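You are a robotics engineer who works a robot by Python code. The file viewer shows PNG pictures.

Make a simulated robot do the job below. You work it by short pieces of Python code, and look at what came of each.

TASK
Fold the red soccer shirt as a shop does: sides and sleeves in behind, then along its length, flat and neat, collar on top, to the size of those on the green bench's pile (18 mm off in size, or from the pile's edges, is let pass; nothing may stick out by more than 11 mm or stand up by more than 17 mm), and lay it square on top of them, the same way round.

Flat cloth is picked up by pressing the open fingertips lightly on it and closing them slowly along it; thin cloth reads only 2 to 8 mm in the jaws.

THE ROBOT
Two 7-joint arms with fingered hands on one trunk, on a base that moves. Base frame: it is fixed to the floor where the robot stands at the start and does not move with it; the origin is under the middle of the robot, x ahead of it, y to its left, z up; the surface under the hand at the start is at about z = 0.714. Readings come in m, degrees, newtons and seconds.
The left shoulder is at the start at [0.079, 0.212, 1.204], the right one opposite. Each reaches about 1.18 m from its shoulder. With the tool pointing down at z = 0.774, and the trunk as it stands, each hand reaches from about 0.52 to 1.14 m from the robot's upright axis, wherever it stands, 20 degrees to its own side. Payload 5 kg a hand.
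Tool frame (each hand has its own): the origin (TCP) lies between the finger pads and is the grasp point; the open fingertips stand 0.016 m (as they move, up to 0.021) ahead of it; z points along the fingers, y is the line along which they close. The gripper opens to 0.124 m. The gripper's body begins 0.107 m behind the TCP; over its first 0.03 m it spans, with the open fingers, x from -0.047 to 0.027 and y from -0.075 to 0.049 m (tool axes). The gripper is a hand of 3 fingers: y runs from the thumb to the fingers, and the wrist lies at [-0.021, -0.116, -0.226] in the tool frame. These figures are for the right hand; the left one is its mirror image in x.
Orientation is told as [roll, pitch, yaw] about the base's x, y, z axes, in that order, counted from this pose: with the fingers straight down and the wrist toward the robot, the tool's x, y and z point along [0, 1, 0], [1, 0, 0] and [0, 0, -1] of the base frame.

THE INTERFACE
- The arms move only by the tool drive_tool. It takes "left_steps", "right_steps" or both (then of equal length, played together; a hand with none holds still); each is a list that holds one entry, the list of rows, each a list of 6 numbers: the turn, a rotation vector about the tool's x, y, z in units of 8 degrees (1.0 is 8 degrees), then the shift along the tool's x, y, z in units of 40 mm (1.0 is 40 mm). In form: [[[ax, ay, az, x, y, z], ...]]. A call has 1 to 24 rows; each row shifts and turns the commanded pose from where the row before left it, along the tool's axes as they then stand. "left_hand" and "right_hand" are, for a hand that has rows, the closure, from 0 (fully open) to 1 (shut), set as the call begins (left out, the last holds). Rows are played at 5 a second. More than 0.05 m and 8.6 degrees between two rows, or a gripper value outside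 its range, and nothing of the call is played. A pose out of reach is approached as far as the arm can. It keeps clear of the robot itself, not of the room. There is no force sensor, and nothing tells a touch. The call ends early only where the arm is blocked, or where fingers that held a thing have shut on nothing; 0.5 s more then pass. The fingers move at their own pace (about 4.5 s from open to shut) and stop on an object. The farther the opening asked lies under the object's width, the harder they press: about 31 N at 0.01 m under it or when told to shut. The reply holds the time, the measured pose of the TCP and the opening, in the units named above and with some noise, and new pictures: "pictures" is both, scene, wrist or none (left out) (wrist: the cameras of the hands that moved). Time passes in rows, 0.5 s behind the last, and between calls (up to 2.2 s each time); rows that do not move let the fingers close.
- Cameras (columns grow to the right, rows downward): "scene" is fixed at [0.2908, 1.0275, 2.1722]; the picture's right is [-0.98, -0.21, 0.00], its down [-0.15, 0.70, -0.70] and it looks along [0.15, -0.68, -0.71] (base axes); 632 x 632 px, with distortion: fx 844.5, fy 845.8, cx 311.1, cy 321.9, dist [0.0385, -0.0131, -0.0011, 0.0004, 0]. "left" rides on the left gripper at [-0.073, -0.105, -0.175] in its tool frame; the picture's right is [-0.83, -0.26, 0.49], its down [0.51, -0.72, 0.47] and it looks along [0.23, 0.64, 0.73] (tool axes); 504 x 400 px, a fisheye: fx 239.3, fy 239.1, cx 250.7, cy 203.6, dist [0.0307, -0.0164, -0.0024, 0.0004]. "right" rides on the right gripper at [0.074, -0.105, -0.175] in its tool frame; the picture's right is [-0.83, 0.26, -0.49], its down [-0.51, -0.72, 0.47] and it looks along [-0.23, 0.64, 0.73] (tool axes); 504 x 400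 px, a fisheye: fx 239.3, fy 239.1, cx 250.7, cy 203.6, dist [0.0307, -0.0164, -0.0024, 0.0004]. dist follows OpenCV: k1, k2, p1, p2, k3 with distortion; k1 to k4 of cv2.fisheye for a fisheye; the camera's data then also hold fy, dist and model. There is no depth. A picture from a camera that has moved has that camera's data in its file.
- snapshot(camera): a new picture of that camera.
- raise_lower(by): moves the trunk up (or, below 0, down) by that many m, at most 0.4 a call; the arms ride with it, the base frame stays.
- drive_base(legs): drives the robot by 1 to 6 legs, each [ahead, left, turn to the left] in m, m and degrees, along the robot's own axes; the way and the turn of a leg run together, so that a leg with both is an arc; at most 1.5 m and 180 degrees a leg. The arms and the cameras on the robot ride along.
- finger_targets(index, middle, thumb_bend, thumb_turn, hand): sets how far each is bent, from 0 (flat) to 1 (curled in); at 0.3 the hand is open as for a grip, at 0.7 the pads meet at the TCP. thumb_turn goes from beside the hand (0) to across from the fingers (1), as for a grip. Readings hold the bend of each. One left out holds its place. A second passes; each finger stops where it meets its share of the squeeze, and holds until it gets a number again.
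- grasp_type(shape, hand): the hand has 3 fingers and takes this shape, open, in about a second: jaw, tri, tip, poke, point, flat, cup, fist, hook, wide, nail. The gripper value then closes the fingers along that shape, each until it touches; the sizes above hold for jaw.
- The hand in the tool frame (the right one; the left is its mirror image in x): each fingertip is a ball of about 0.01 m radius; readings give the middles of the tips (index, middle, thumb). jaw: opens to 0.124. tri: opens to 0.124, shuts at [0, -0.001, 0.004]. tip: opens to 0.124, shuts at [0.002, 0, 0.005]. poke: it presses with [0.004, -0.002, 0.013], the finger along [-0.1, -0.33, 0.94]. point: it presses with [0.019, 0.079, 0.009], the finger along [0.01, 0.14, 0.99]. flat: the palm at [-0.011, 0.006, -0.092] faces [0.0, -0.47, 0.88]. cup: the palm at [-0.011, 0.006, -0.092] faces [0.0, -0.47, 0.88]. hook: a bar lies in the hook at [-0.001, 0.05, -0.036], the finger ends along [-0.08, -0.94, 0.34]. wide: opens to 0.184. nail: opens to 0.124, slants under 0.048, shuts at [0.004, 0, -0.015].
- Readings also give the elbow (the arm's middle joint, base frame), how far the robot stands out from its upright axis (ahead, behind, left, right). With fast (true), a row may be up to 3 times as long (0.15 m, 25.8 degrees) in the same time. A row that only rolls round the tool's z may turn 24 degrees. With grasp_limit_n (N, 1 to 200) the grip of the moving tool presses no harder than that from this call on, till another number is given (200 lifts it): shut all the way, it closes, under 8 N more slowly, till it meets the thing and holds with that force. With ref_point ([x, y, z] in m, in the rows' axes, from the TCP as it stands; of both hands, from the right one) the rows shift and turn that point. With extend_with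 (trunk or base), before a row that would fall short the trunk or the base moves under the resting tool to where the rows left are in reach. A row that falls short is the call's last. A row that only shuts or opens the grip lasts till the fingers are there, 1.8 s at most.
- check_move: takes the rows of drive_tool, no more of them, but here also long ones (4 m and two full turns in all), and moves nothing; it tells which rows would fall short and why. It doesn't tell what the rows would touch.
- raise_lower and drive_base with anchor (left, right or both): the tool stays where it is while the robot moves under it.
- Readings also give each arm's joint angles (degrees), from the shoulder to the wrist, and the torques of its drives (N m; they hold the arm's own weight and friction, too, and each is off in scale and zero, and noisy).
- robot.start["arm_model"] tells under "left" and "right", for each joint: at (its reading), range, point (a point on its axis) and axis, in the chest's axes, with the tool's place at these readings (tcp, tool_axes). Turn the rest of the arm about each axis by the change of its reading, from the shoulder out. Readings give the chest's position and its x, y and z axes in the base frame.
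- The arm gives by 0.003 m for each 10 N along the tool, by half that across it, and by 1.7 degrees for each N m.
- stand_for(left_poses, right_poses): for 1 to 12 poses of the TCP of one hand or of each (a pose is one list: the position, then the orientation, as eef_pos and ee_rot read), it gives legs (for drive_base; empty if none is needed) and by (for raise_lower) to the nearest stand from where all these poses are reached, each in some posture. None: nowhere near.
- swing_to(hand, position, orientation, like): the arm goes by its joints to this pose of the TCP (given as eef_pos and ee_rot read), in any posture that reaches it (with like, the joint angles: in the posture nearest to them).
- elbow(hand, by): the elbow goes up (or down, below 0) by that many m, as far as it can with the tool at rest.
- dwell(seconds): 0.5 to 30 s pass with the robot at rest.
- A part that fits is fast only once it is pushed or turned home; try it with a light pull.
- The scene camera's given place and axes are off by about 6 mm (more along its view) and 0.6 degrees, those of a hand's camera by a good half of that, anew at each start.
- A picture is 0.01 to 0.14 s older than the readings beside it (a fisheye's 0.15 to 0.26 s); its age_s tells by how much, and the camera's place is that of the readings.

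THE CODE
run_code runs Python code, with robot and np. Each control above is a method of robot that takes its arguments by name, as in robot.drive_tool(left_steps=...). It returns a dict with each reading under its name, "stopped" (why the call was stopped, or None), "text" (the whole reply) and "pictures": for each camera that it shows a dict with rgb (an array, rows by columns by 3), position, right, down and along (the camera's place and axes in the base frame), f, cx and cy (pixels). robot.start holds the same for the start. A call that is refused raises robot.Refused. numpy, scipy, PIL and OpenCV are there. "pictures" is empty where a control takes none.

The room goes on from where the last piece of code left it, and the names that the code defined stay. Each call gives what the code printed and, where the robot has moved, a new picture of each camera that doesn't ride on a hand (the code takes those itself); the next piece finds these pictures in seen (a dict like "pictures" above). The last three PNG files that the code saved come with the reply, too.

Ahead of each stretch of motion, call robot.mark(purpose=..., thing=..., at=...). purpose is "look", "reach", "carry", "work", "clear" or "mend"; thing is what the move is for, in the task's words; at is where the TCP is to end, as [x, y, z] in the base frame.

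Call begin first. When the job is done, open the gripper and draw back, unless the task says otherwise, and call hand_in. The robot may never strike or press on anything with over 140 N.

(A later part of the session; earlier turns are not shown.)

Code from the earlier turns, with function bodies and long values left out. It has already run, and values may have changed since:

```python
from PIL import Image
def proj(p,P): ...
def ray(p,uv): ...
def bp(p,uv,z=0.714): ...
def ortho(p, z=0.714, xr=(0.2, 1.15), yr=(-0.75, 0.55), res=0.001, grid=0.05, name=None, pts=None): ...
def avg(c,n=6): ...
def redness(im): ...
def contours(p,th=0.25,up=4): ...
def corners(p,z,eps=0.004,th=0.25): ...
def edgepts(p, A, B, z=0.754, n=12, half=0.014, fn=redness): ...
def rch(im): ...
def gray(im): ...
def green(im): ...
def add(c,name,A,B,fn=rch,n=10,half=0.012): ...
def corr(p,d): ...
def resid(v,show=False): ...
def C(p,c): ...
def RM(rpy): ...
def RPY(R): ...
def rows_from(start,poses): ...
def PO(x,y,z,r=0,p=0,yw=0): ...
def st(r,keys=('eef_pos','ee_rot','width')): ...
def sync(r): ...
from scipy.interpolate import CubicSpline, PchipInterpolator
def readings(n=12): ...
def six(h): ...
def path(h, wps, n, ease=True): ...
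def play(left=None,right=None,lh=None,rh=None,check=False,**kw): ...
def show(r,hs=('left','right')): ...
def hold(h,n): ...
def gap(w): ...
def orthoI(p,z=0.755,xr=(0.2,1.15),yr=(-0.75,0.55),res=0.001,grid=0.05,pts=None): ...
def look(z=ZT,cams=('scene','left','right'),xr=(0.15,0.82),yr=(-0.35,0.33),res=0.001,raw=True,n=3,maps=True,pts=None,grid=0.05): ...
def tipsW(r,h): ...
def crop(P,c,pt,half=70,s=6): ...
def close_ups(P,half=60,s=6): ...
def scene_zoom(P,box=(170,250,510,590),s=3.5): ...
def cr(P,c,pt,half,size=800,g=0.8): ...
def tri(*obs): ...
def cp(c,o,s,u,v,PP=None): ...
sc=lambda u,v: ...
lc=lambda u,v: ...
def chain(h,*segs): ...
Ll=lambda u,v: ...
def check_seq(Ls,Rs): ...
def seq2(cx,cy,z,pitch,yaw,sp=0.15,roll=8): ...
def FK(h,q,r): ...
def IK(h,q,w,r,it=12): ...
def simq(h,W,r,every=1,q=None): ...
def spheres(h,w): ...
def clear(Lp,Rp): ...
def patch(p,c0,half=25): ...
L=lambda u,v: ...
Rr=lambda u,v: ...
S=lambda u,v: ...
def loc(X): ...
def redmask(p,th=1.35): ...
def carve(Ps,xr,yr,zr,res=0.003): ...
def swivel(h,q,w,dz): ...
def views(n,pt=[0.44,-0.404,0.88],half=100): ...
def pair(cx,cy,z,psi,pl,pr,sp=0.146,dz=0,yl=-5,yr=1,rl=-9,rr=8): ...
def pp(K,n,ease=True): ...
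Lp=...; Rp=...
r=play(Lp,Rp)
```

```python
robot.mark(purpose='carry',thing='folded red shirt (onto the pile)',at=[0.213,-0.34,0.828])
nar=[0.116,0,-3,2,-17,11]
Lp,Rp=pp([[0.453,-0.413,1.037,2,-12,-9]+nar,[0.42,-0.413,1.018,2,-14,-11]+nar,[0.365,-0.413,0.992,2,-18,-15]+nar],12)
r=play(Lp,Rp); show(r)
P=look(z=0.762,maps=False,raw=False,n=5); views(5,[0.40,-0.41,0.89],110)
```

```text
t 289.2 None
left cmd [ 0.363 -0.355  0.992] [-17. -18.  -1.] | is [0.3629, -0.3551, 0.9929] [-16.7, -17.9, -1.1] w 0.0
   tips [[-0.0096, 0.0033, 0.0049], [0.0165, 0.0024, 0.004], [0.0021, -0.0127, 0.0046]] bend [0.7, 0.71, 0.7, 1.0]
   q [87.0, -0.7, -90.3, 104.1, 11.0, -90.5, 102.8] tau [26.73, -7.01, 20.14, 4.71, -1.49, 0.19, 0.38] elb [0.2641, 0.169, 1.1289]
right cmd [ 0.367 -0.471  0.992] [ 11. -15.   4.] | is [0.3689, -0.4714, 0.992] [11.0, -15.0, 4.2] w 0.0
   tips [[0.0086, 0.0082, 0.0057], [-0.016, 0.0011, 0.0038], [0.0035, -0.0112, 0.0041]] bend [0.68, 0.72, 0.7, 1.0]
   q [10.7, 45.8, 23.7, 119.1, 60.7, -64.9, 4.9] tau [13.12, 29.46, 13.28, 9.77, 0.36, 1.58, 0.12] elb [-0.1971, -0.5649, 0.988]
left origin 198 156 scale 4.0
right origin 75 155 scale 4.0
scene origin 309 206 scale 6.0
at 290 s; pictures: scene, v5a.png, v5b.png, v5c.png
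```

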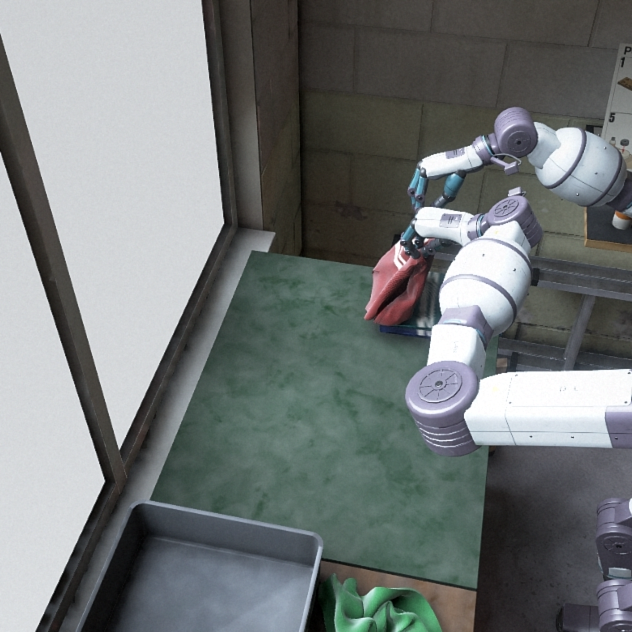

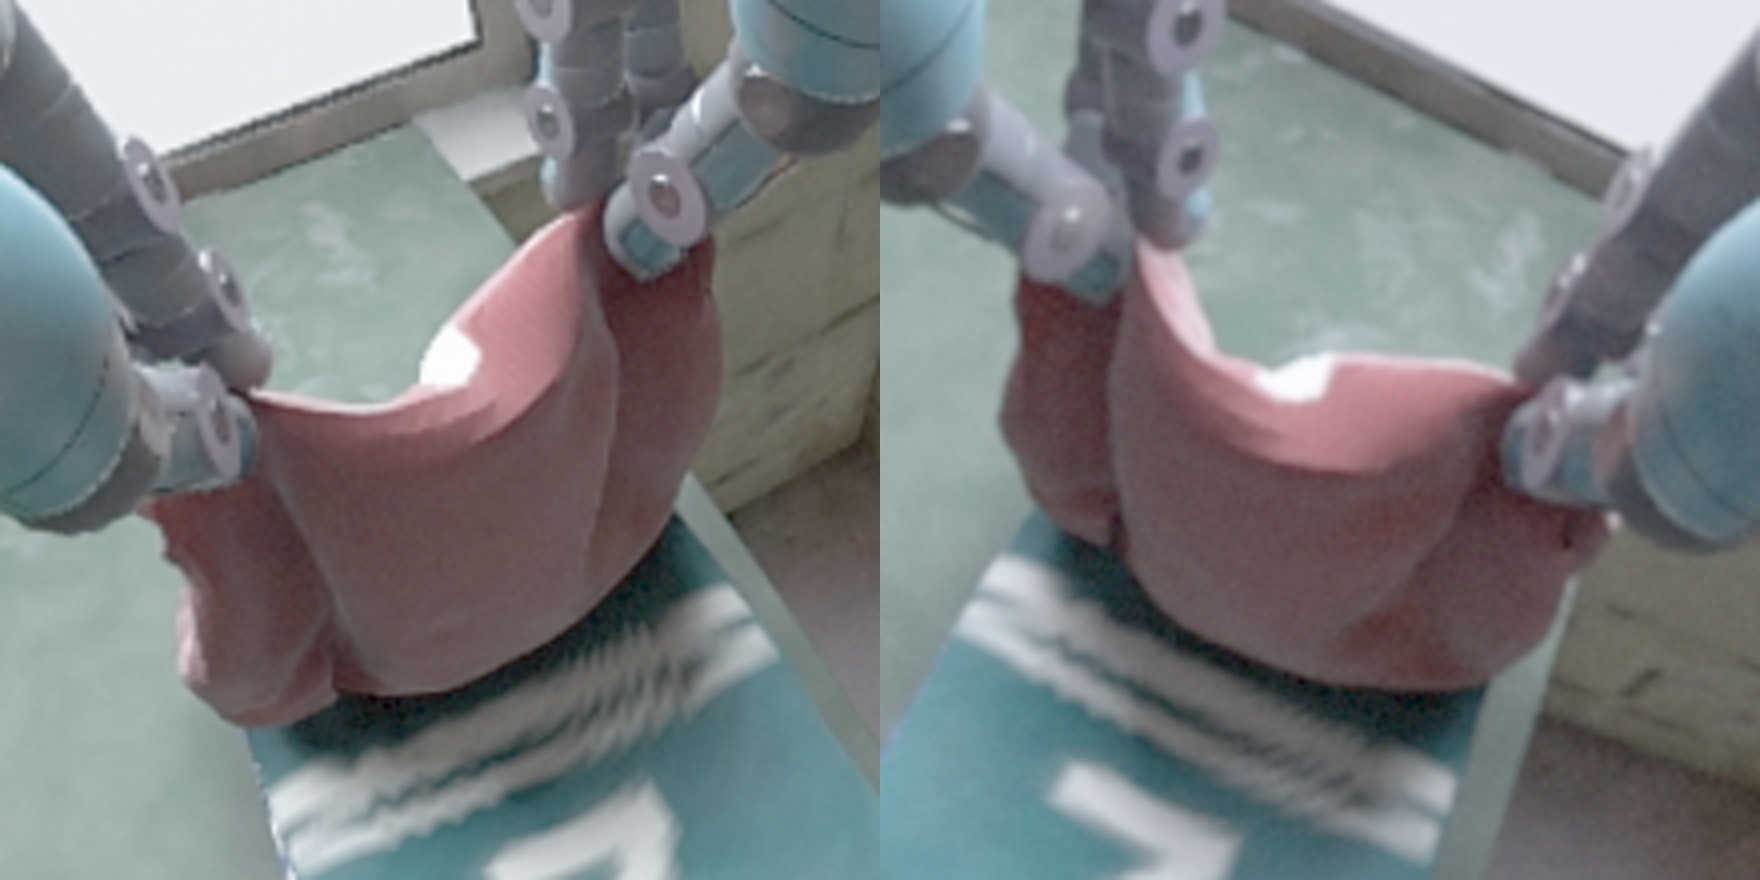

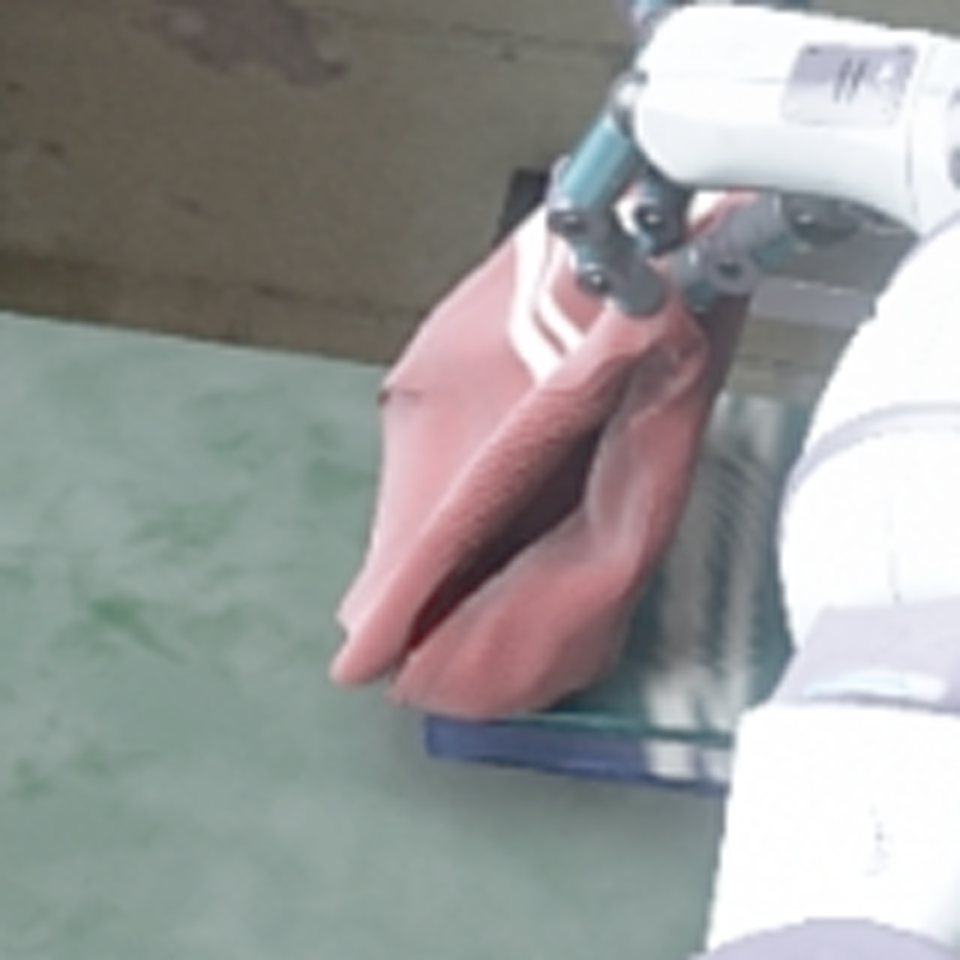

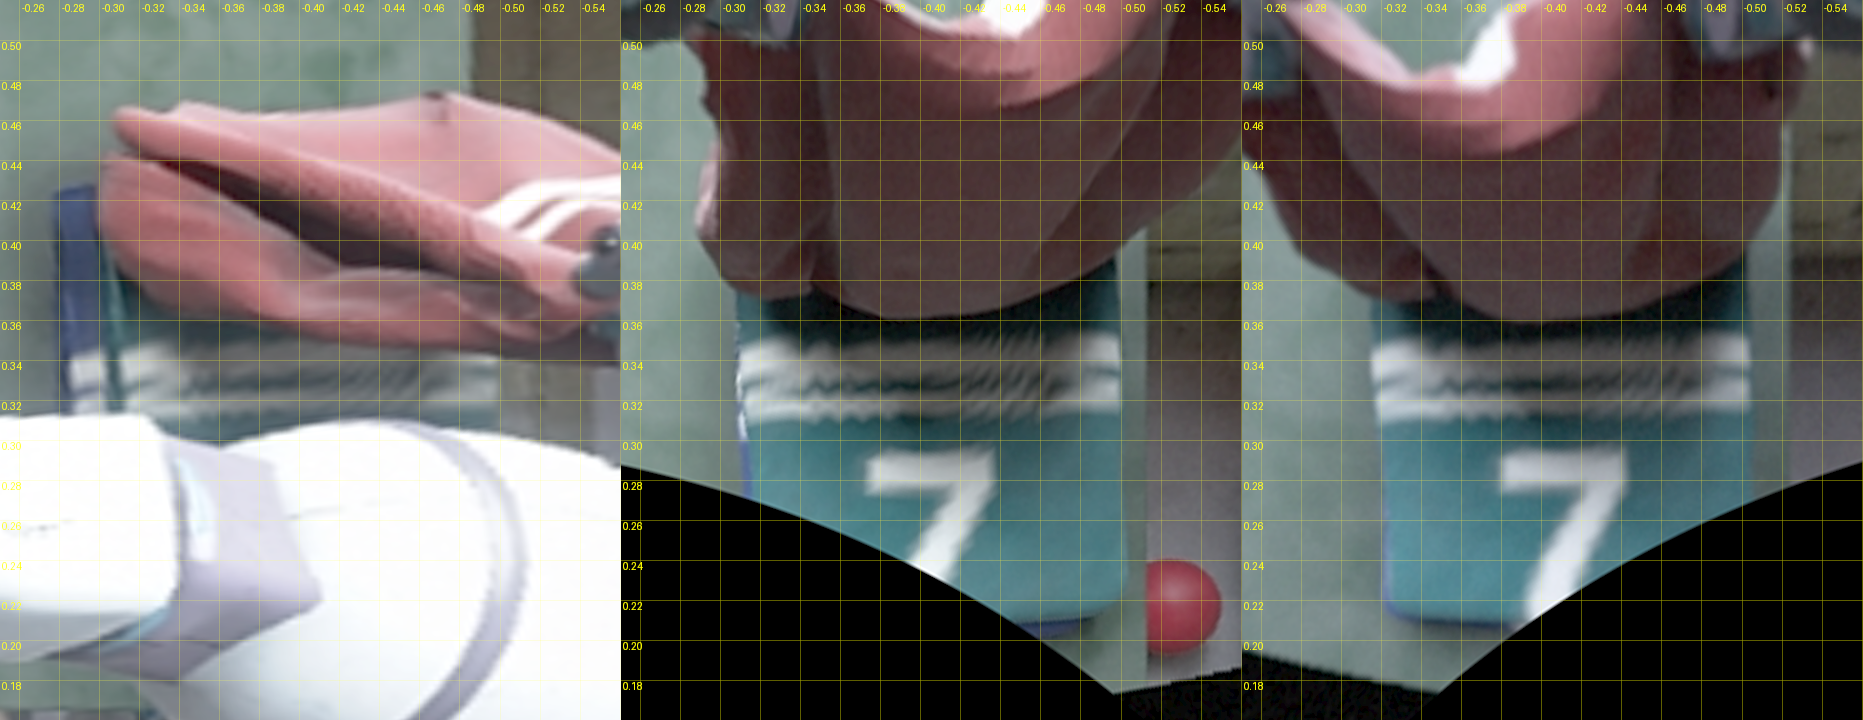

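```python
Lp,Rp=pp([[0.32,-0.415,0.965,2,-21,-18,0.117,0,-3,2,-17,11],[0.275,-0.416,0.925,2,-24,-21,0.120,0,-3,2,-16,11]],9)
r=play(Lp,Rp); show(r)
P=look(z=0.762,maps=False,raw=False,n=5); views(6,[0.34,-0.41,0.87],120)
```

```text
t 294.5 None
left cmd [ 0.2729 -0.356   0.925 ] [-16. -24.  -1.] | is [0.2721, -0.3564, 0.9264] [-16.1, -24.0, -0.9] w 0.0
   tips [[-0.0096, 0.0033, 0.0049], [0.0165, 0.0024, 0.004], [0.0021, -0.0127, 0.0046]] bend [0.7, 0.71, 0.7, 1.0]
   q [69.5, -2.4, -91.8, 108.3, -12.4, -97.2, 96.8] tau [21.79, -13.81, 15.77, 8.68, -1.4, 0.26, 0.49] elb [0.186, 0.1549, 1.0031]
right cmd [ 0.2771 -0.476   0.925 ] [ 11. -21.   4.] | is [0.2786, -0.4764, 0.9253] [11.1, -20.9, 3.7] w 0.0
   tips [[0.0086, 0.0082, 0.0057], [-0.016, 0.0011, 0.0038], [0.0035, -0.0112, 0.0041]] bend [0.68, 0.72, 0.7, 1.0]
   q [-6.2, 33.9, 34.4, 124.5, 64.4, -55.1, -9.0] tau [3.13, 24.12, 12.85, 11.8, 0.64, 1.7, 0.16] elb [-0.3211, -0.495, 0.952]
left origin 177 114 scale 3.6666666666666665
right origin 75 111 scale 3.6666666666666665
scene origin 309 206 scale 6.0
at 295 s; pictures: scene, v6a.png, v6b.png, v6c.png
```

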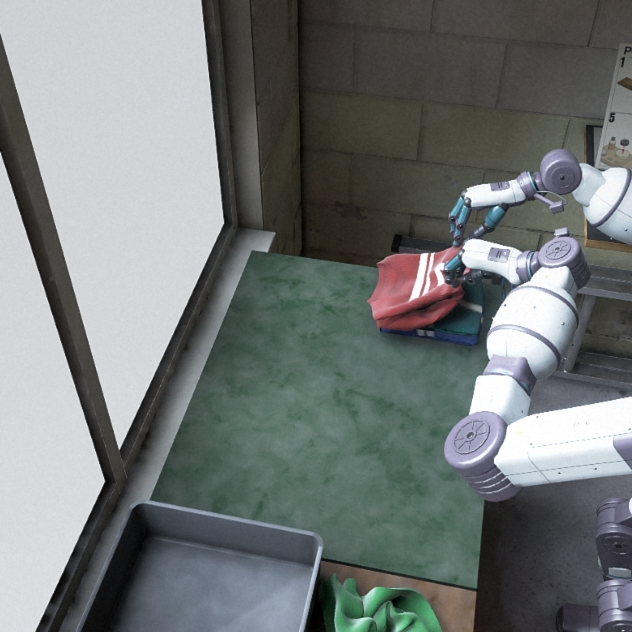

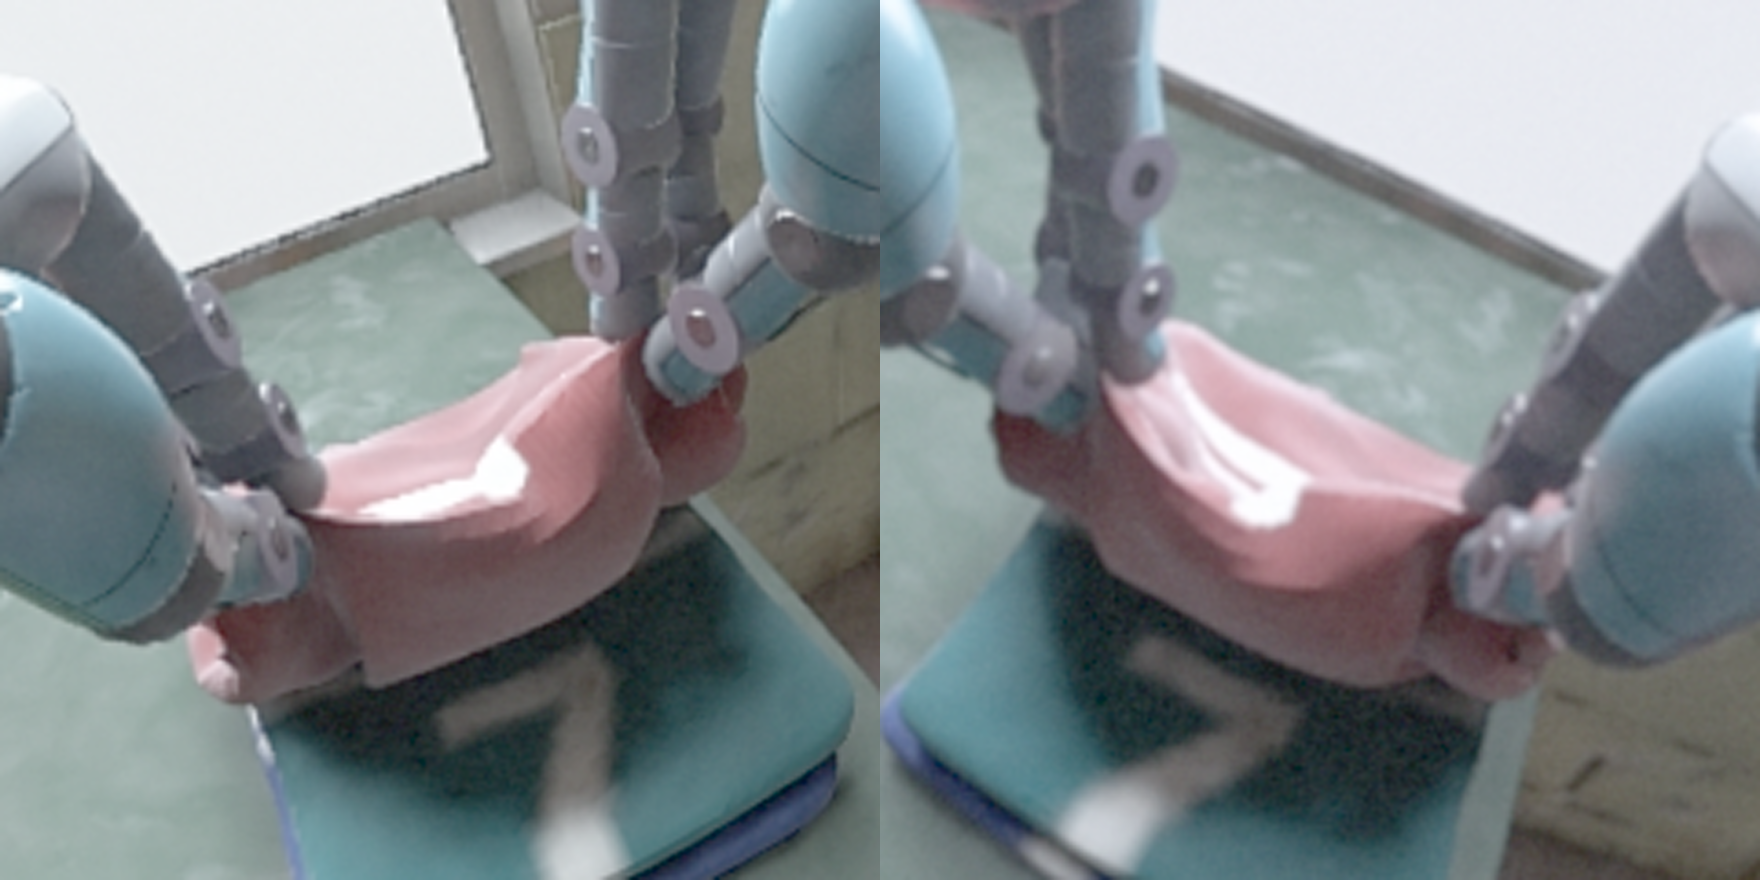

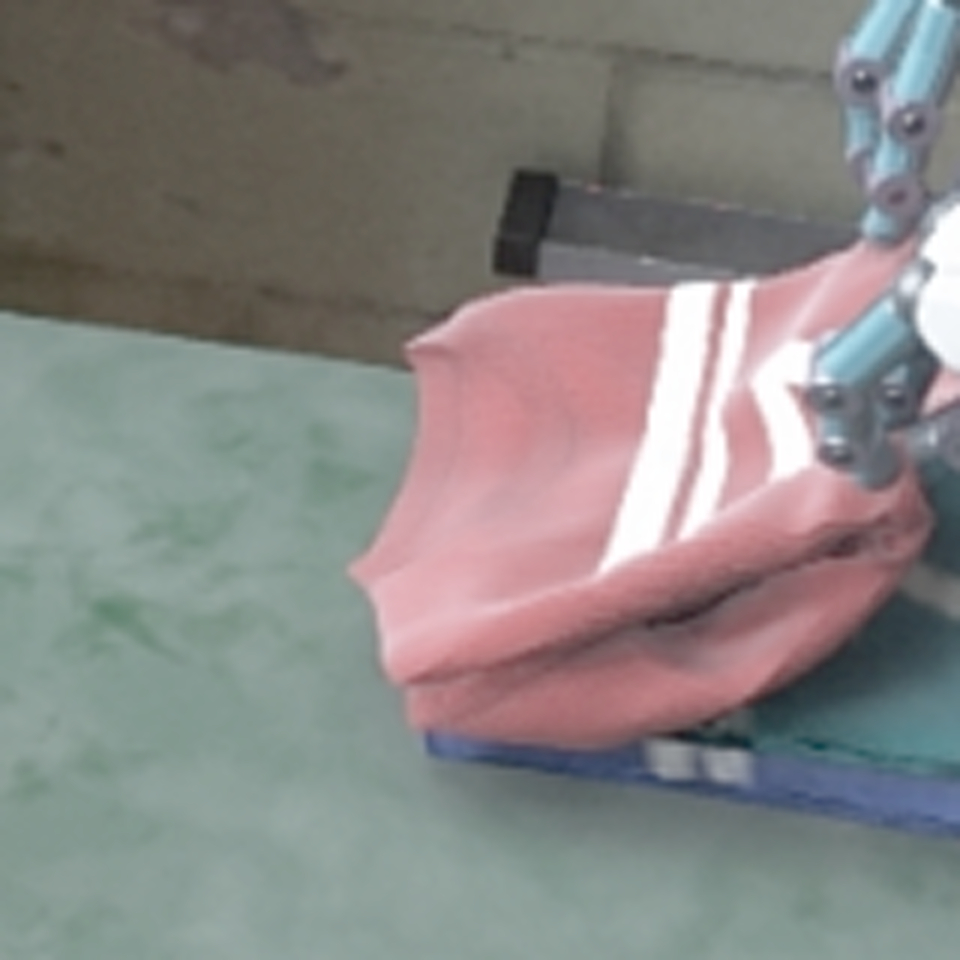

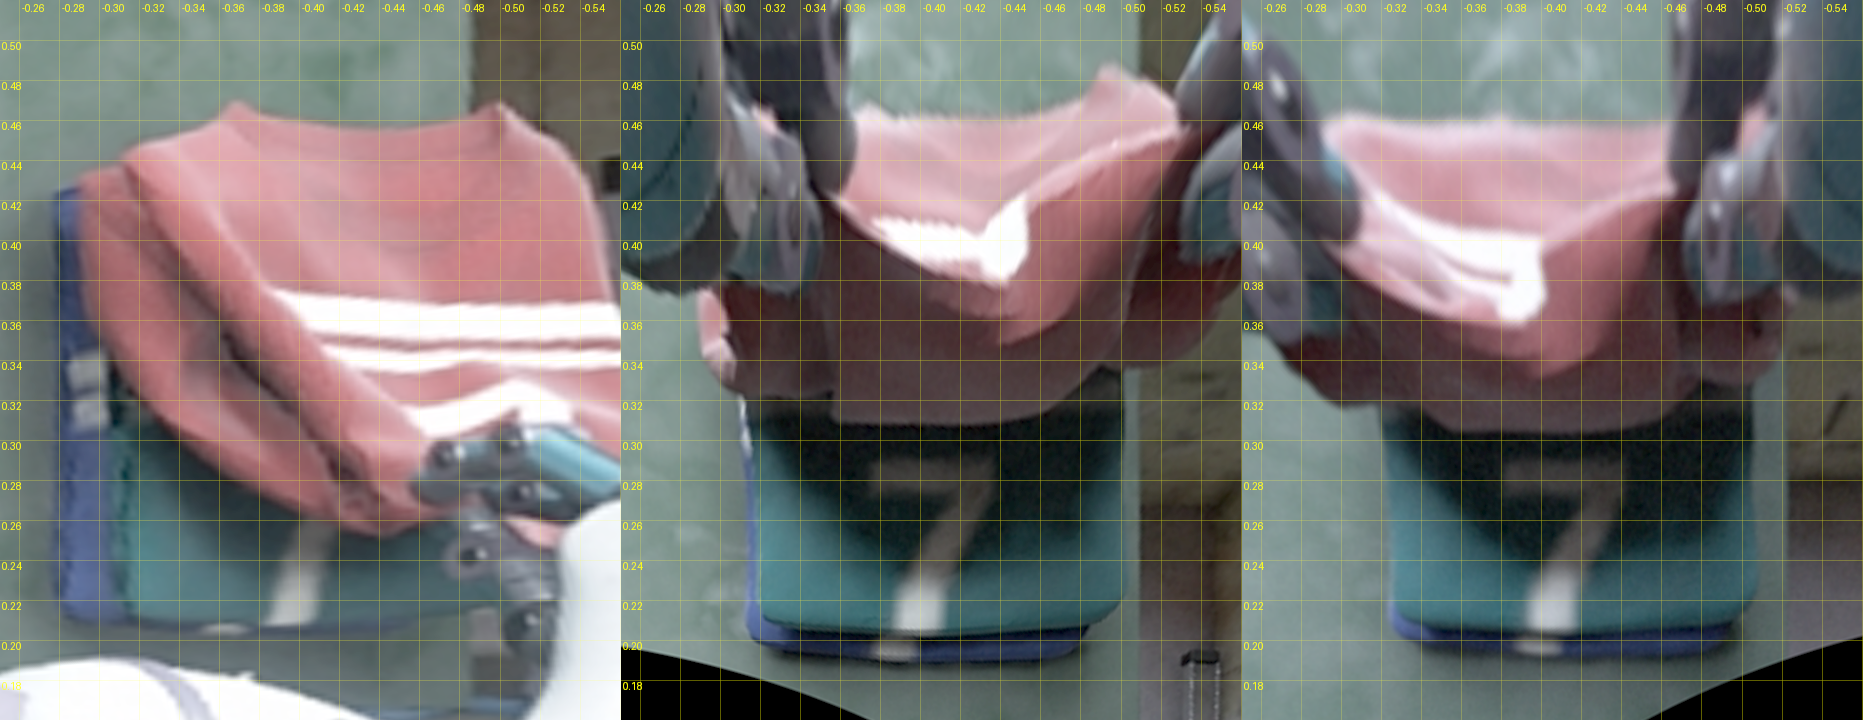

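```python
L=lambda u,v: cp('left',(177,114),880/240,u,v); Rr=lambda u,v: cp('right',(75,111),880/240,u-880,v); S=lambda u,v: cp('scene',(309,206),6,u,v)
for nm,o in dict(neckR=[L(523,346),S(407,348)],neckL=[L(328,446),Rr(1325,391),S(349,572)],shL=[Rr(1178,321),S(392,682)],shR=[L(590,338),S(500,290)]).items():
    X,e=tri(*o); print(nm,X.round(3),e)
for z in(0.795,0.805,0.815): print(z,'hemL',bp(*S(412,722),z).round(3),bp(*S(560,746),z).round(3),'Lcam',bp(*L(192,660),z).round(3),bp(*L(240,703),z).round(3),'R right',bp(*Rr(1548,660),z).round(3))
print(P['left']['position'],P['right']['position'])
```

```text
neckR [ 0.466 -0.485  0.81 ] [0.3, 0.3]
neckL [ 0.471 -0.375  0.791] [1.7, 1.7, 1.2]
shL [ 0.443 -0.302  0.809] [0.9, 0.8]
shR [ 0.433 -0.51   0.823] [0.7, 0.4]
0.795 hemL [[ 0.432 -0.294  0.795]] [[ 0.376 -0.294  0.795]] Lcam [[ 0.358 -0.288  0.795]] [[ 0.326 -0.306  0.795]] R right [[ 0.362 -0.523  0.795]]
0.805 hemL [[ 0.431 -0.285  0.805]] [[ 0.376 -0.284  0.805]] Lcam [[ 0.348 -0.292  0.805]] [[ 0.318 -0.308  0.805]] R right [[ 0.353 -0.52   0.805]]
0.815 hemL [[ 0.43  -0.275  0.815]] [[ 0.375 -0.275  0.815]] Lcam [[ 0.338 -0.295  0.815]] [[ 0.309 -0.311  0.815]] R right [[ 0.344 -0.518  0.815]]
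[ 0.0983 -0.3726  1.0543] [ 0.114  -0.4509  1.0609]
at 295 s; pictures: none, as the robot has not moved
```

```python
Lp,Rp=pp([[0.245,-0.415,0.892,2,-26,-23,0.128,0,-4,2,-14,10],[0.226,-0.414,0.862,2,-28,-25,0.138,0,-5,1,-11,9]],8)
print(min(clear(Lp,Rp)))
r=play(Lp,Rp); show(r)
P=look(z=0.762,maps=False,raw=False,n=5)
def views(n,pt=[0.33,-0.41,0.83],half=120,z=0.812):
    Image.fromarray(np.hstack([cr(P,'left',pt,half,880,0.55),cr(P,'right',pt,half,880,0.55)])).save(f'v{n}a.png')
    Image.fromarray(cr(P,'scene',[0.33,-0.40,0.81],70,980,0.65)).save(f'v{n}b.png')
    Image.fromarray((255*(np.hstack([orthoI(P[c],z,(0.16,0.52),(-0.56,-0.25),0.0005,0.02) for c in ('scene','left','right')])/255.)**0.7).astype(np.uint8)).save(f'v{n}c.png')
views(7)
```

```text
0.029
t 297.6 None
left cmd [ 0.2236 -0.345   0.862 ] [-11. -28.  -3.] | is [0.2235, -0.3458, 0.8635] [-10.9, -28.0, -3.1] w 0.0
   tips [[-0.0096, 0.0033, 0.0049], [0.016, 0.0036, 0.0039], [0.0021, -0.0127, 0.0046]] bend [0.7, 0.71, 0.7, 1.0]
   q [53.7, -2.0, -90.9, 106.5, -30.8, -95.0, 86.6] tau [15.8, -16.06, 10.69, 8.67, -1.45, 0.59, 0.3] elb [0.0888, 0.1591, 0.9172]
right cmd [ 0.2284 -0.483   0.862 ] [  9. -25.   3.] | is [0.2299, -0.4828, 0.8624] [8.9, -24.8, 3.2] w 0.0
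   tips [[0.0086, 0.0082, 0.0057], [-0.016, 0.0011, 0.0038], [0.0035, -0.0112, 0.0041]] bend [0.68, 0.72, 0.7, 1.0]
   q [-13.9, 25.8, 35.6, 123.5, 68.0, -45.8, -23.0] tau [-2.38, 19.63, 10.43, 12.92, 0.64, 1.51, 0.15] elb [-0.387, -0.4381, 0.9451]
left origin 174 84 scale 3.6666666666666665
right origin 82 83 scale 3.6666666666666665
scene origin 359 226 scale 7.0
at 298 s; pictures: scene, v7a.png, v7b.png, v7c.png
```

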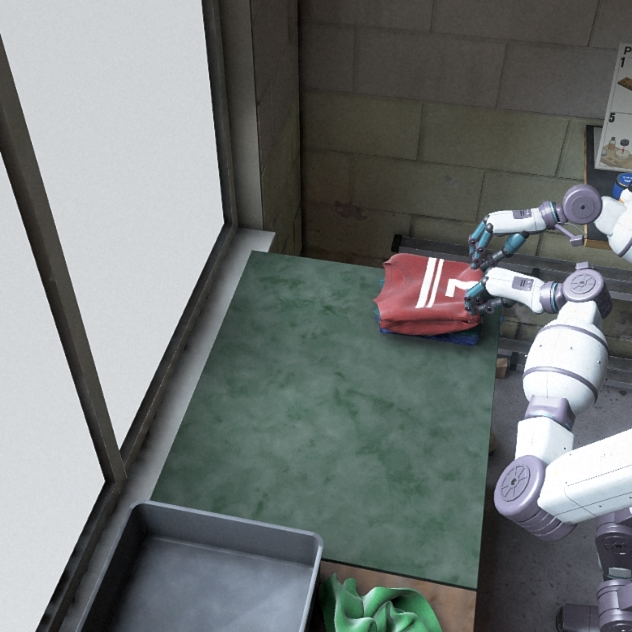

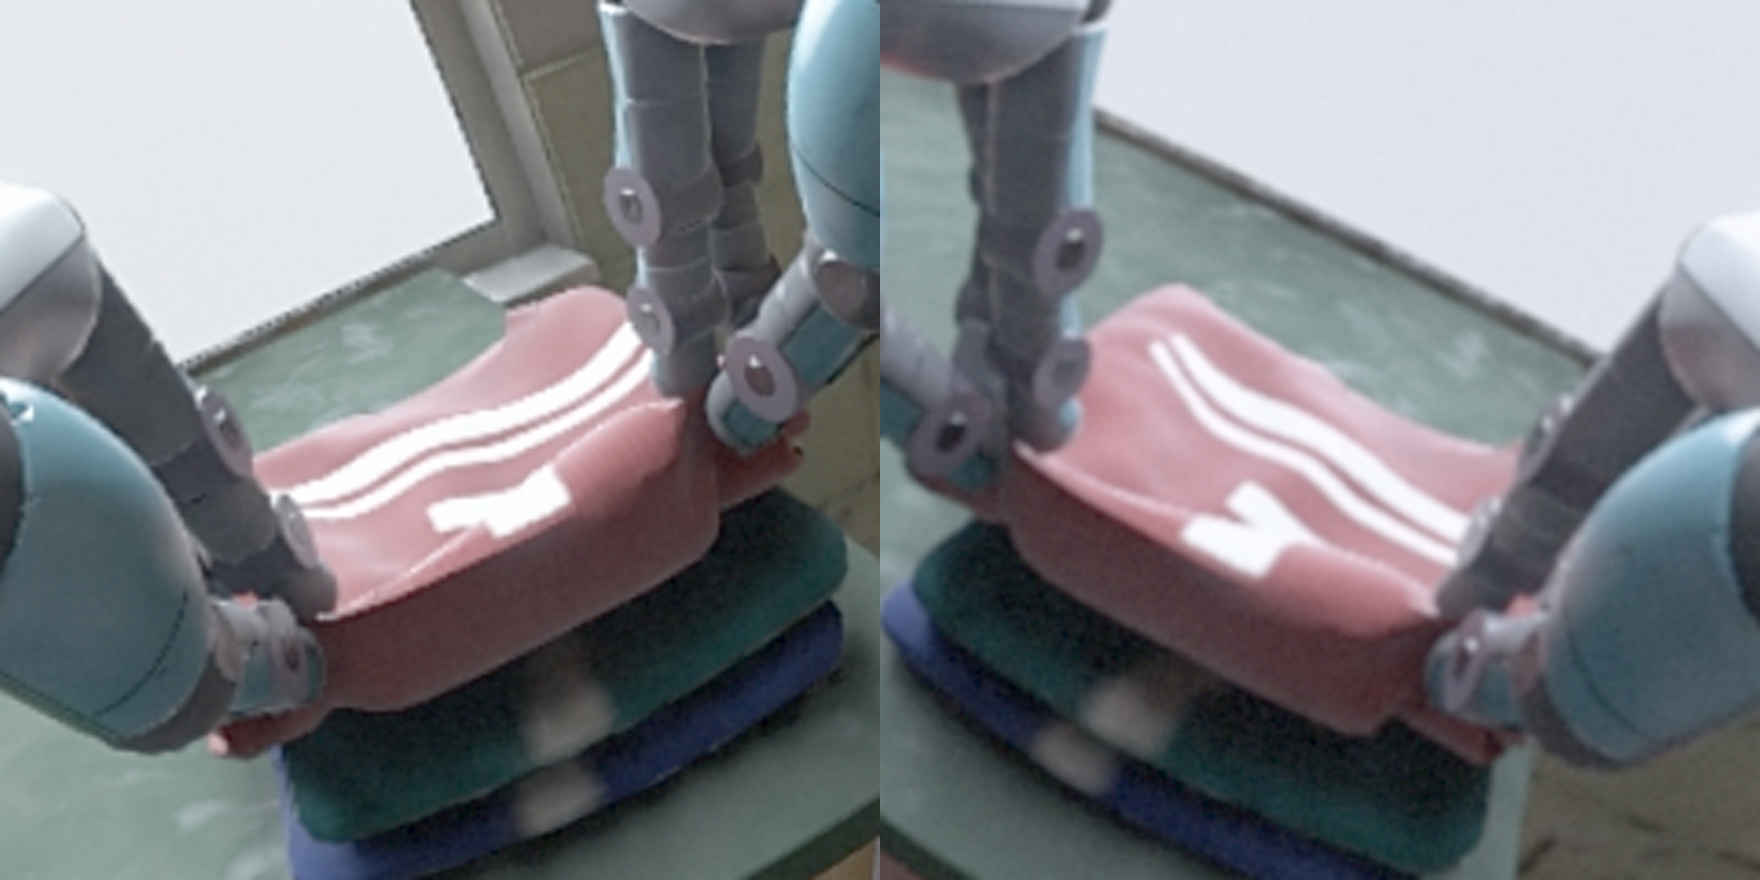

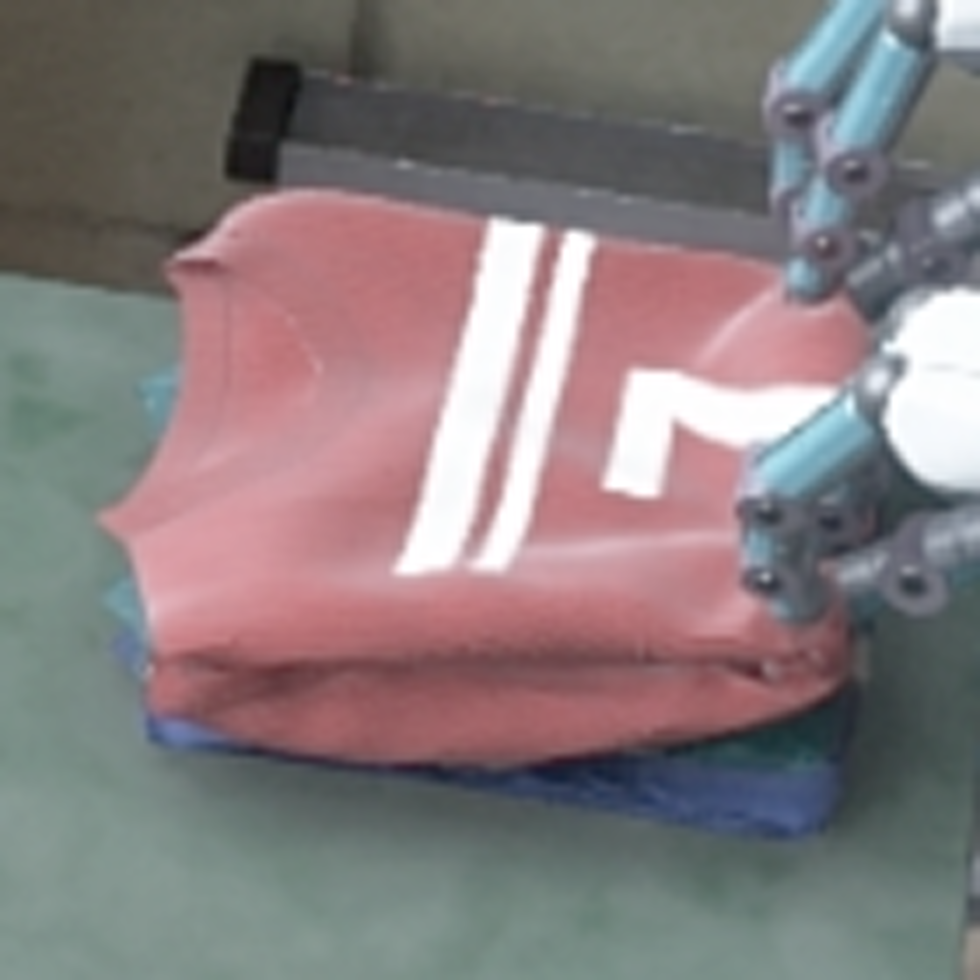

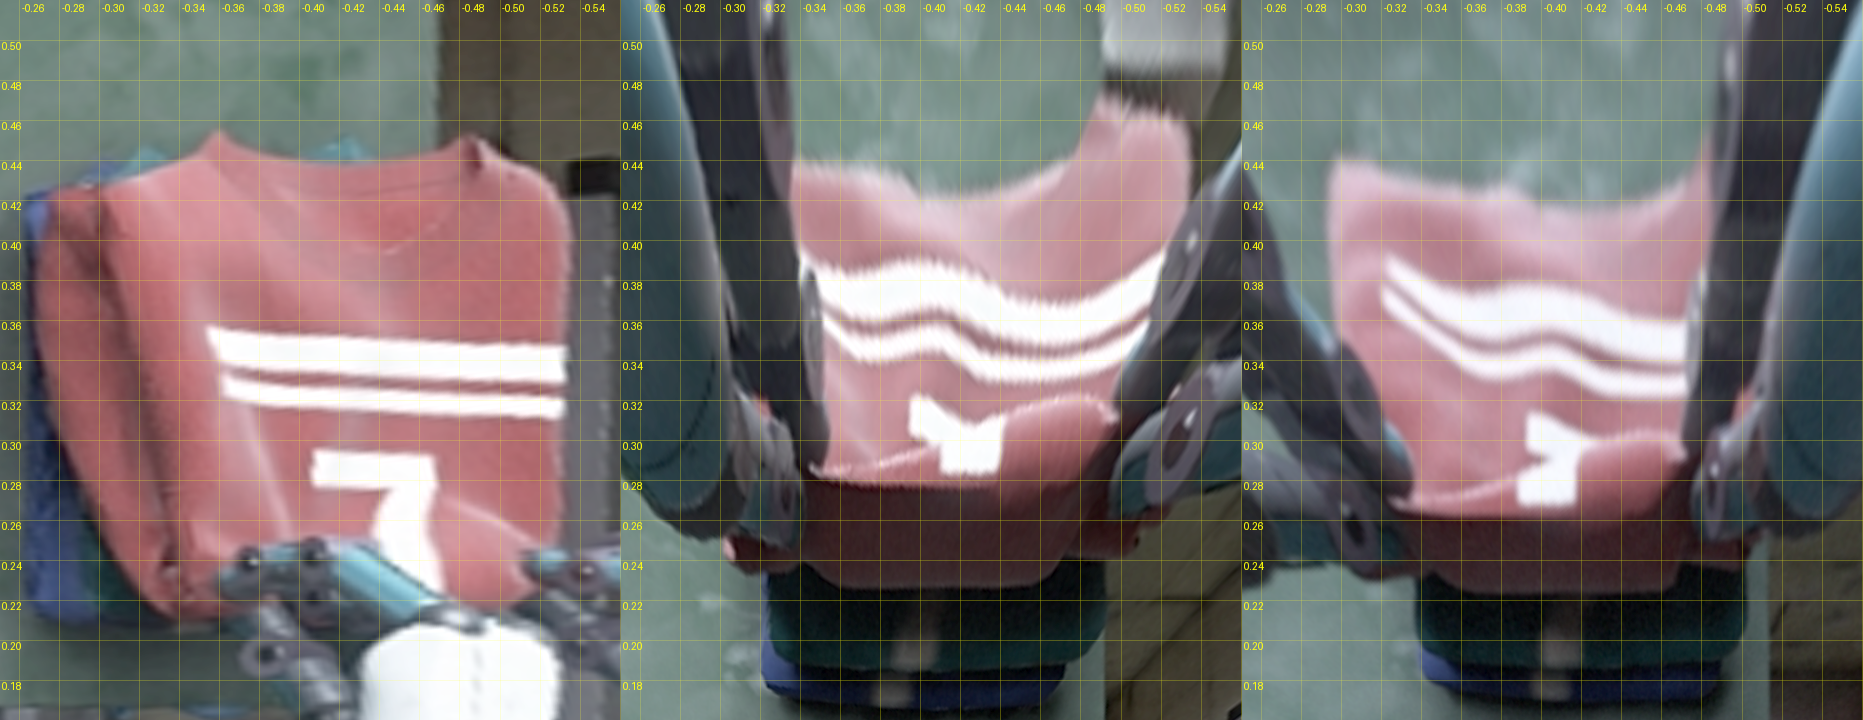

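```python
Lp,Rp=pp([[0.220,-0.413,0.836,2,-31,-28,0.141,0,-5,1,-10,9]],5)
r=play(Lp,Rp); show(r)
P=look(z=0.762,maps=False,raw=False,n=5); views(8)
```

```text
t 300.1 None
left cmd [ 0.2175 -0.3425  0.836 ] [-10. -31.  -3.] | is [0.2174, -0.343, 0.8378] [-10.0, -31.0, -3.1] w 0.0
   tips [[-0.0096, 0.0033, 0.0049], [0.016, 0.0036, 0.0039], [0.0021, -0.0127, 0.0046]] bend [0.7, 0.71, 0.7, 1.0]
   q [52.4, -1.5, -93.7, 104.0, -35.6, -94.1, 88.9] tau [14.87, -16.99, 10.43, 9.35, -1.37, 0.32, 0.38] elb [0.0791, 0.163, 0.91]
right cmd [ 0.2225 -0.4835  0.836 ] [  9. -28.   3.] | is [0.2241, -0.4833, 0.8359] [8.9, -27.9, 3.2] w 0.0
   tips [[0.0086, 0.0082, 0.0057], [-0.016, 0.0018, 0.0035], [0.0035, -0.0112, 0.0041]] bend [0.68, 0.72, 0.7, 1.0]
   q [-14.7, 23.1, 34.8, 120.8, 73.1, -41.6, -31.8] tau [-3.08, 18.59, 10.93, 13.57, 0.66, 1.29, 0.25] elb [-0.398, -0.418, 0.939]
left origin 170 70 scale 3.6666666666666665
right origin 88 69 scale 3.6666666666666665
scene origin 359 226 scale 7.0
at 300 s; pictures: scene, v8a.png, v8b.png, v8c.png
```

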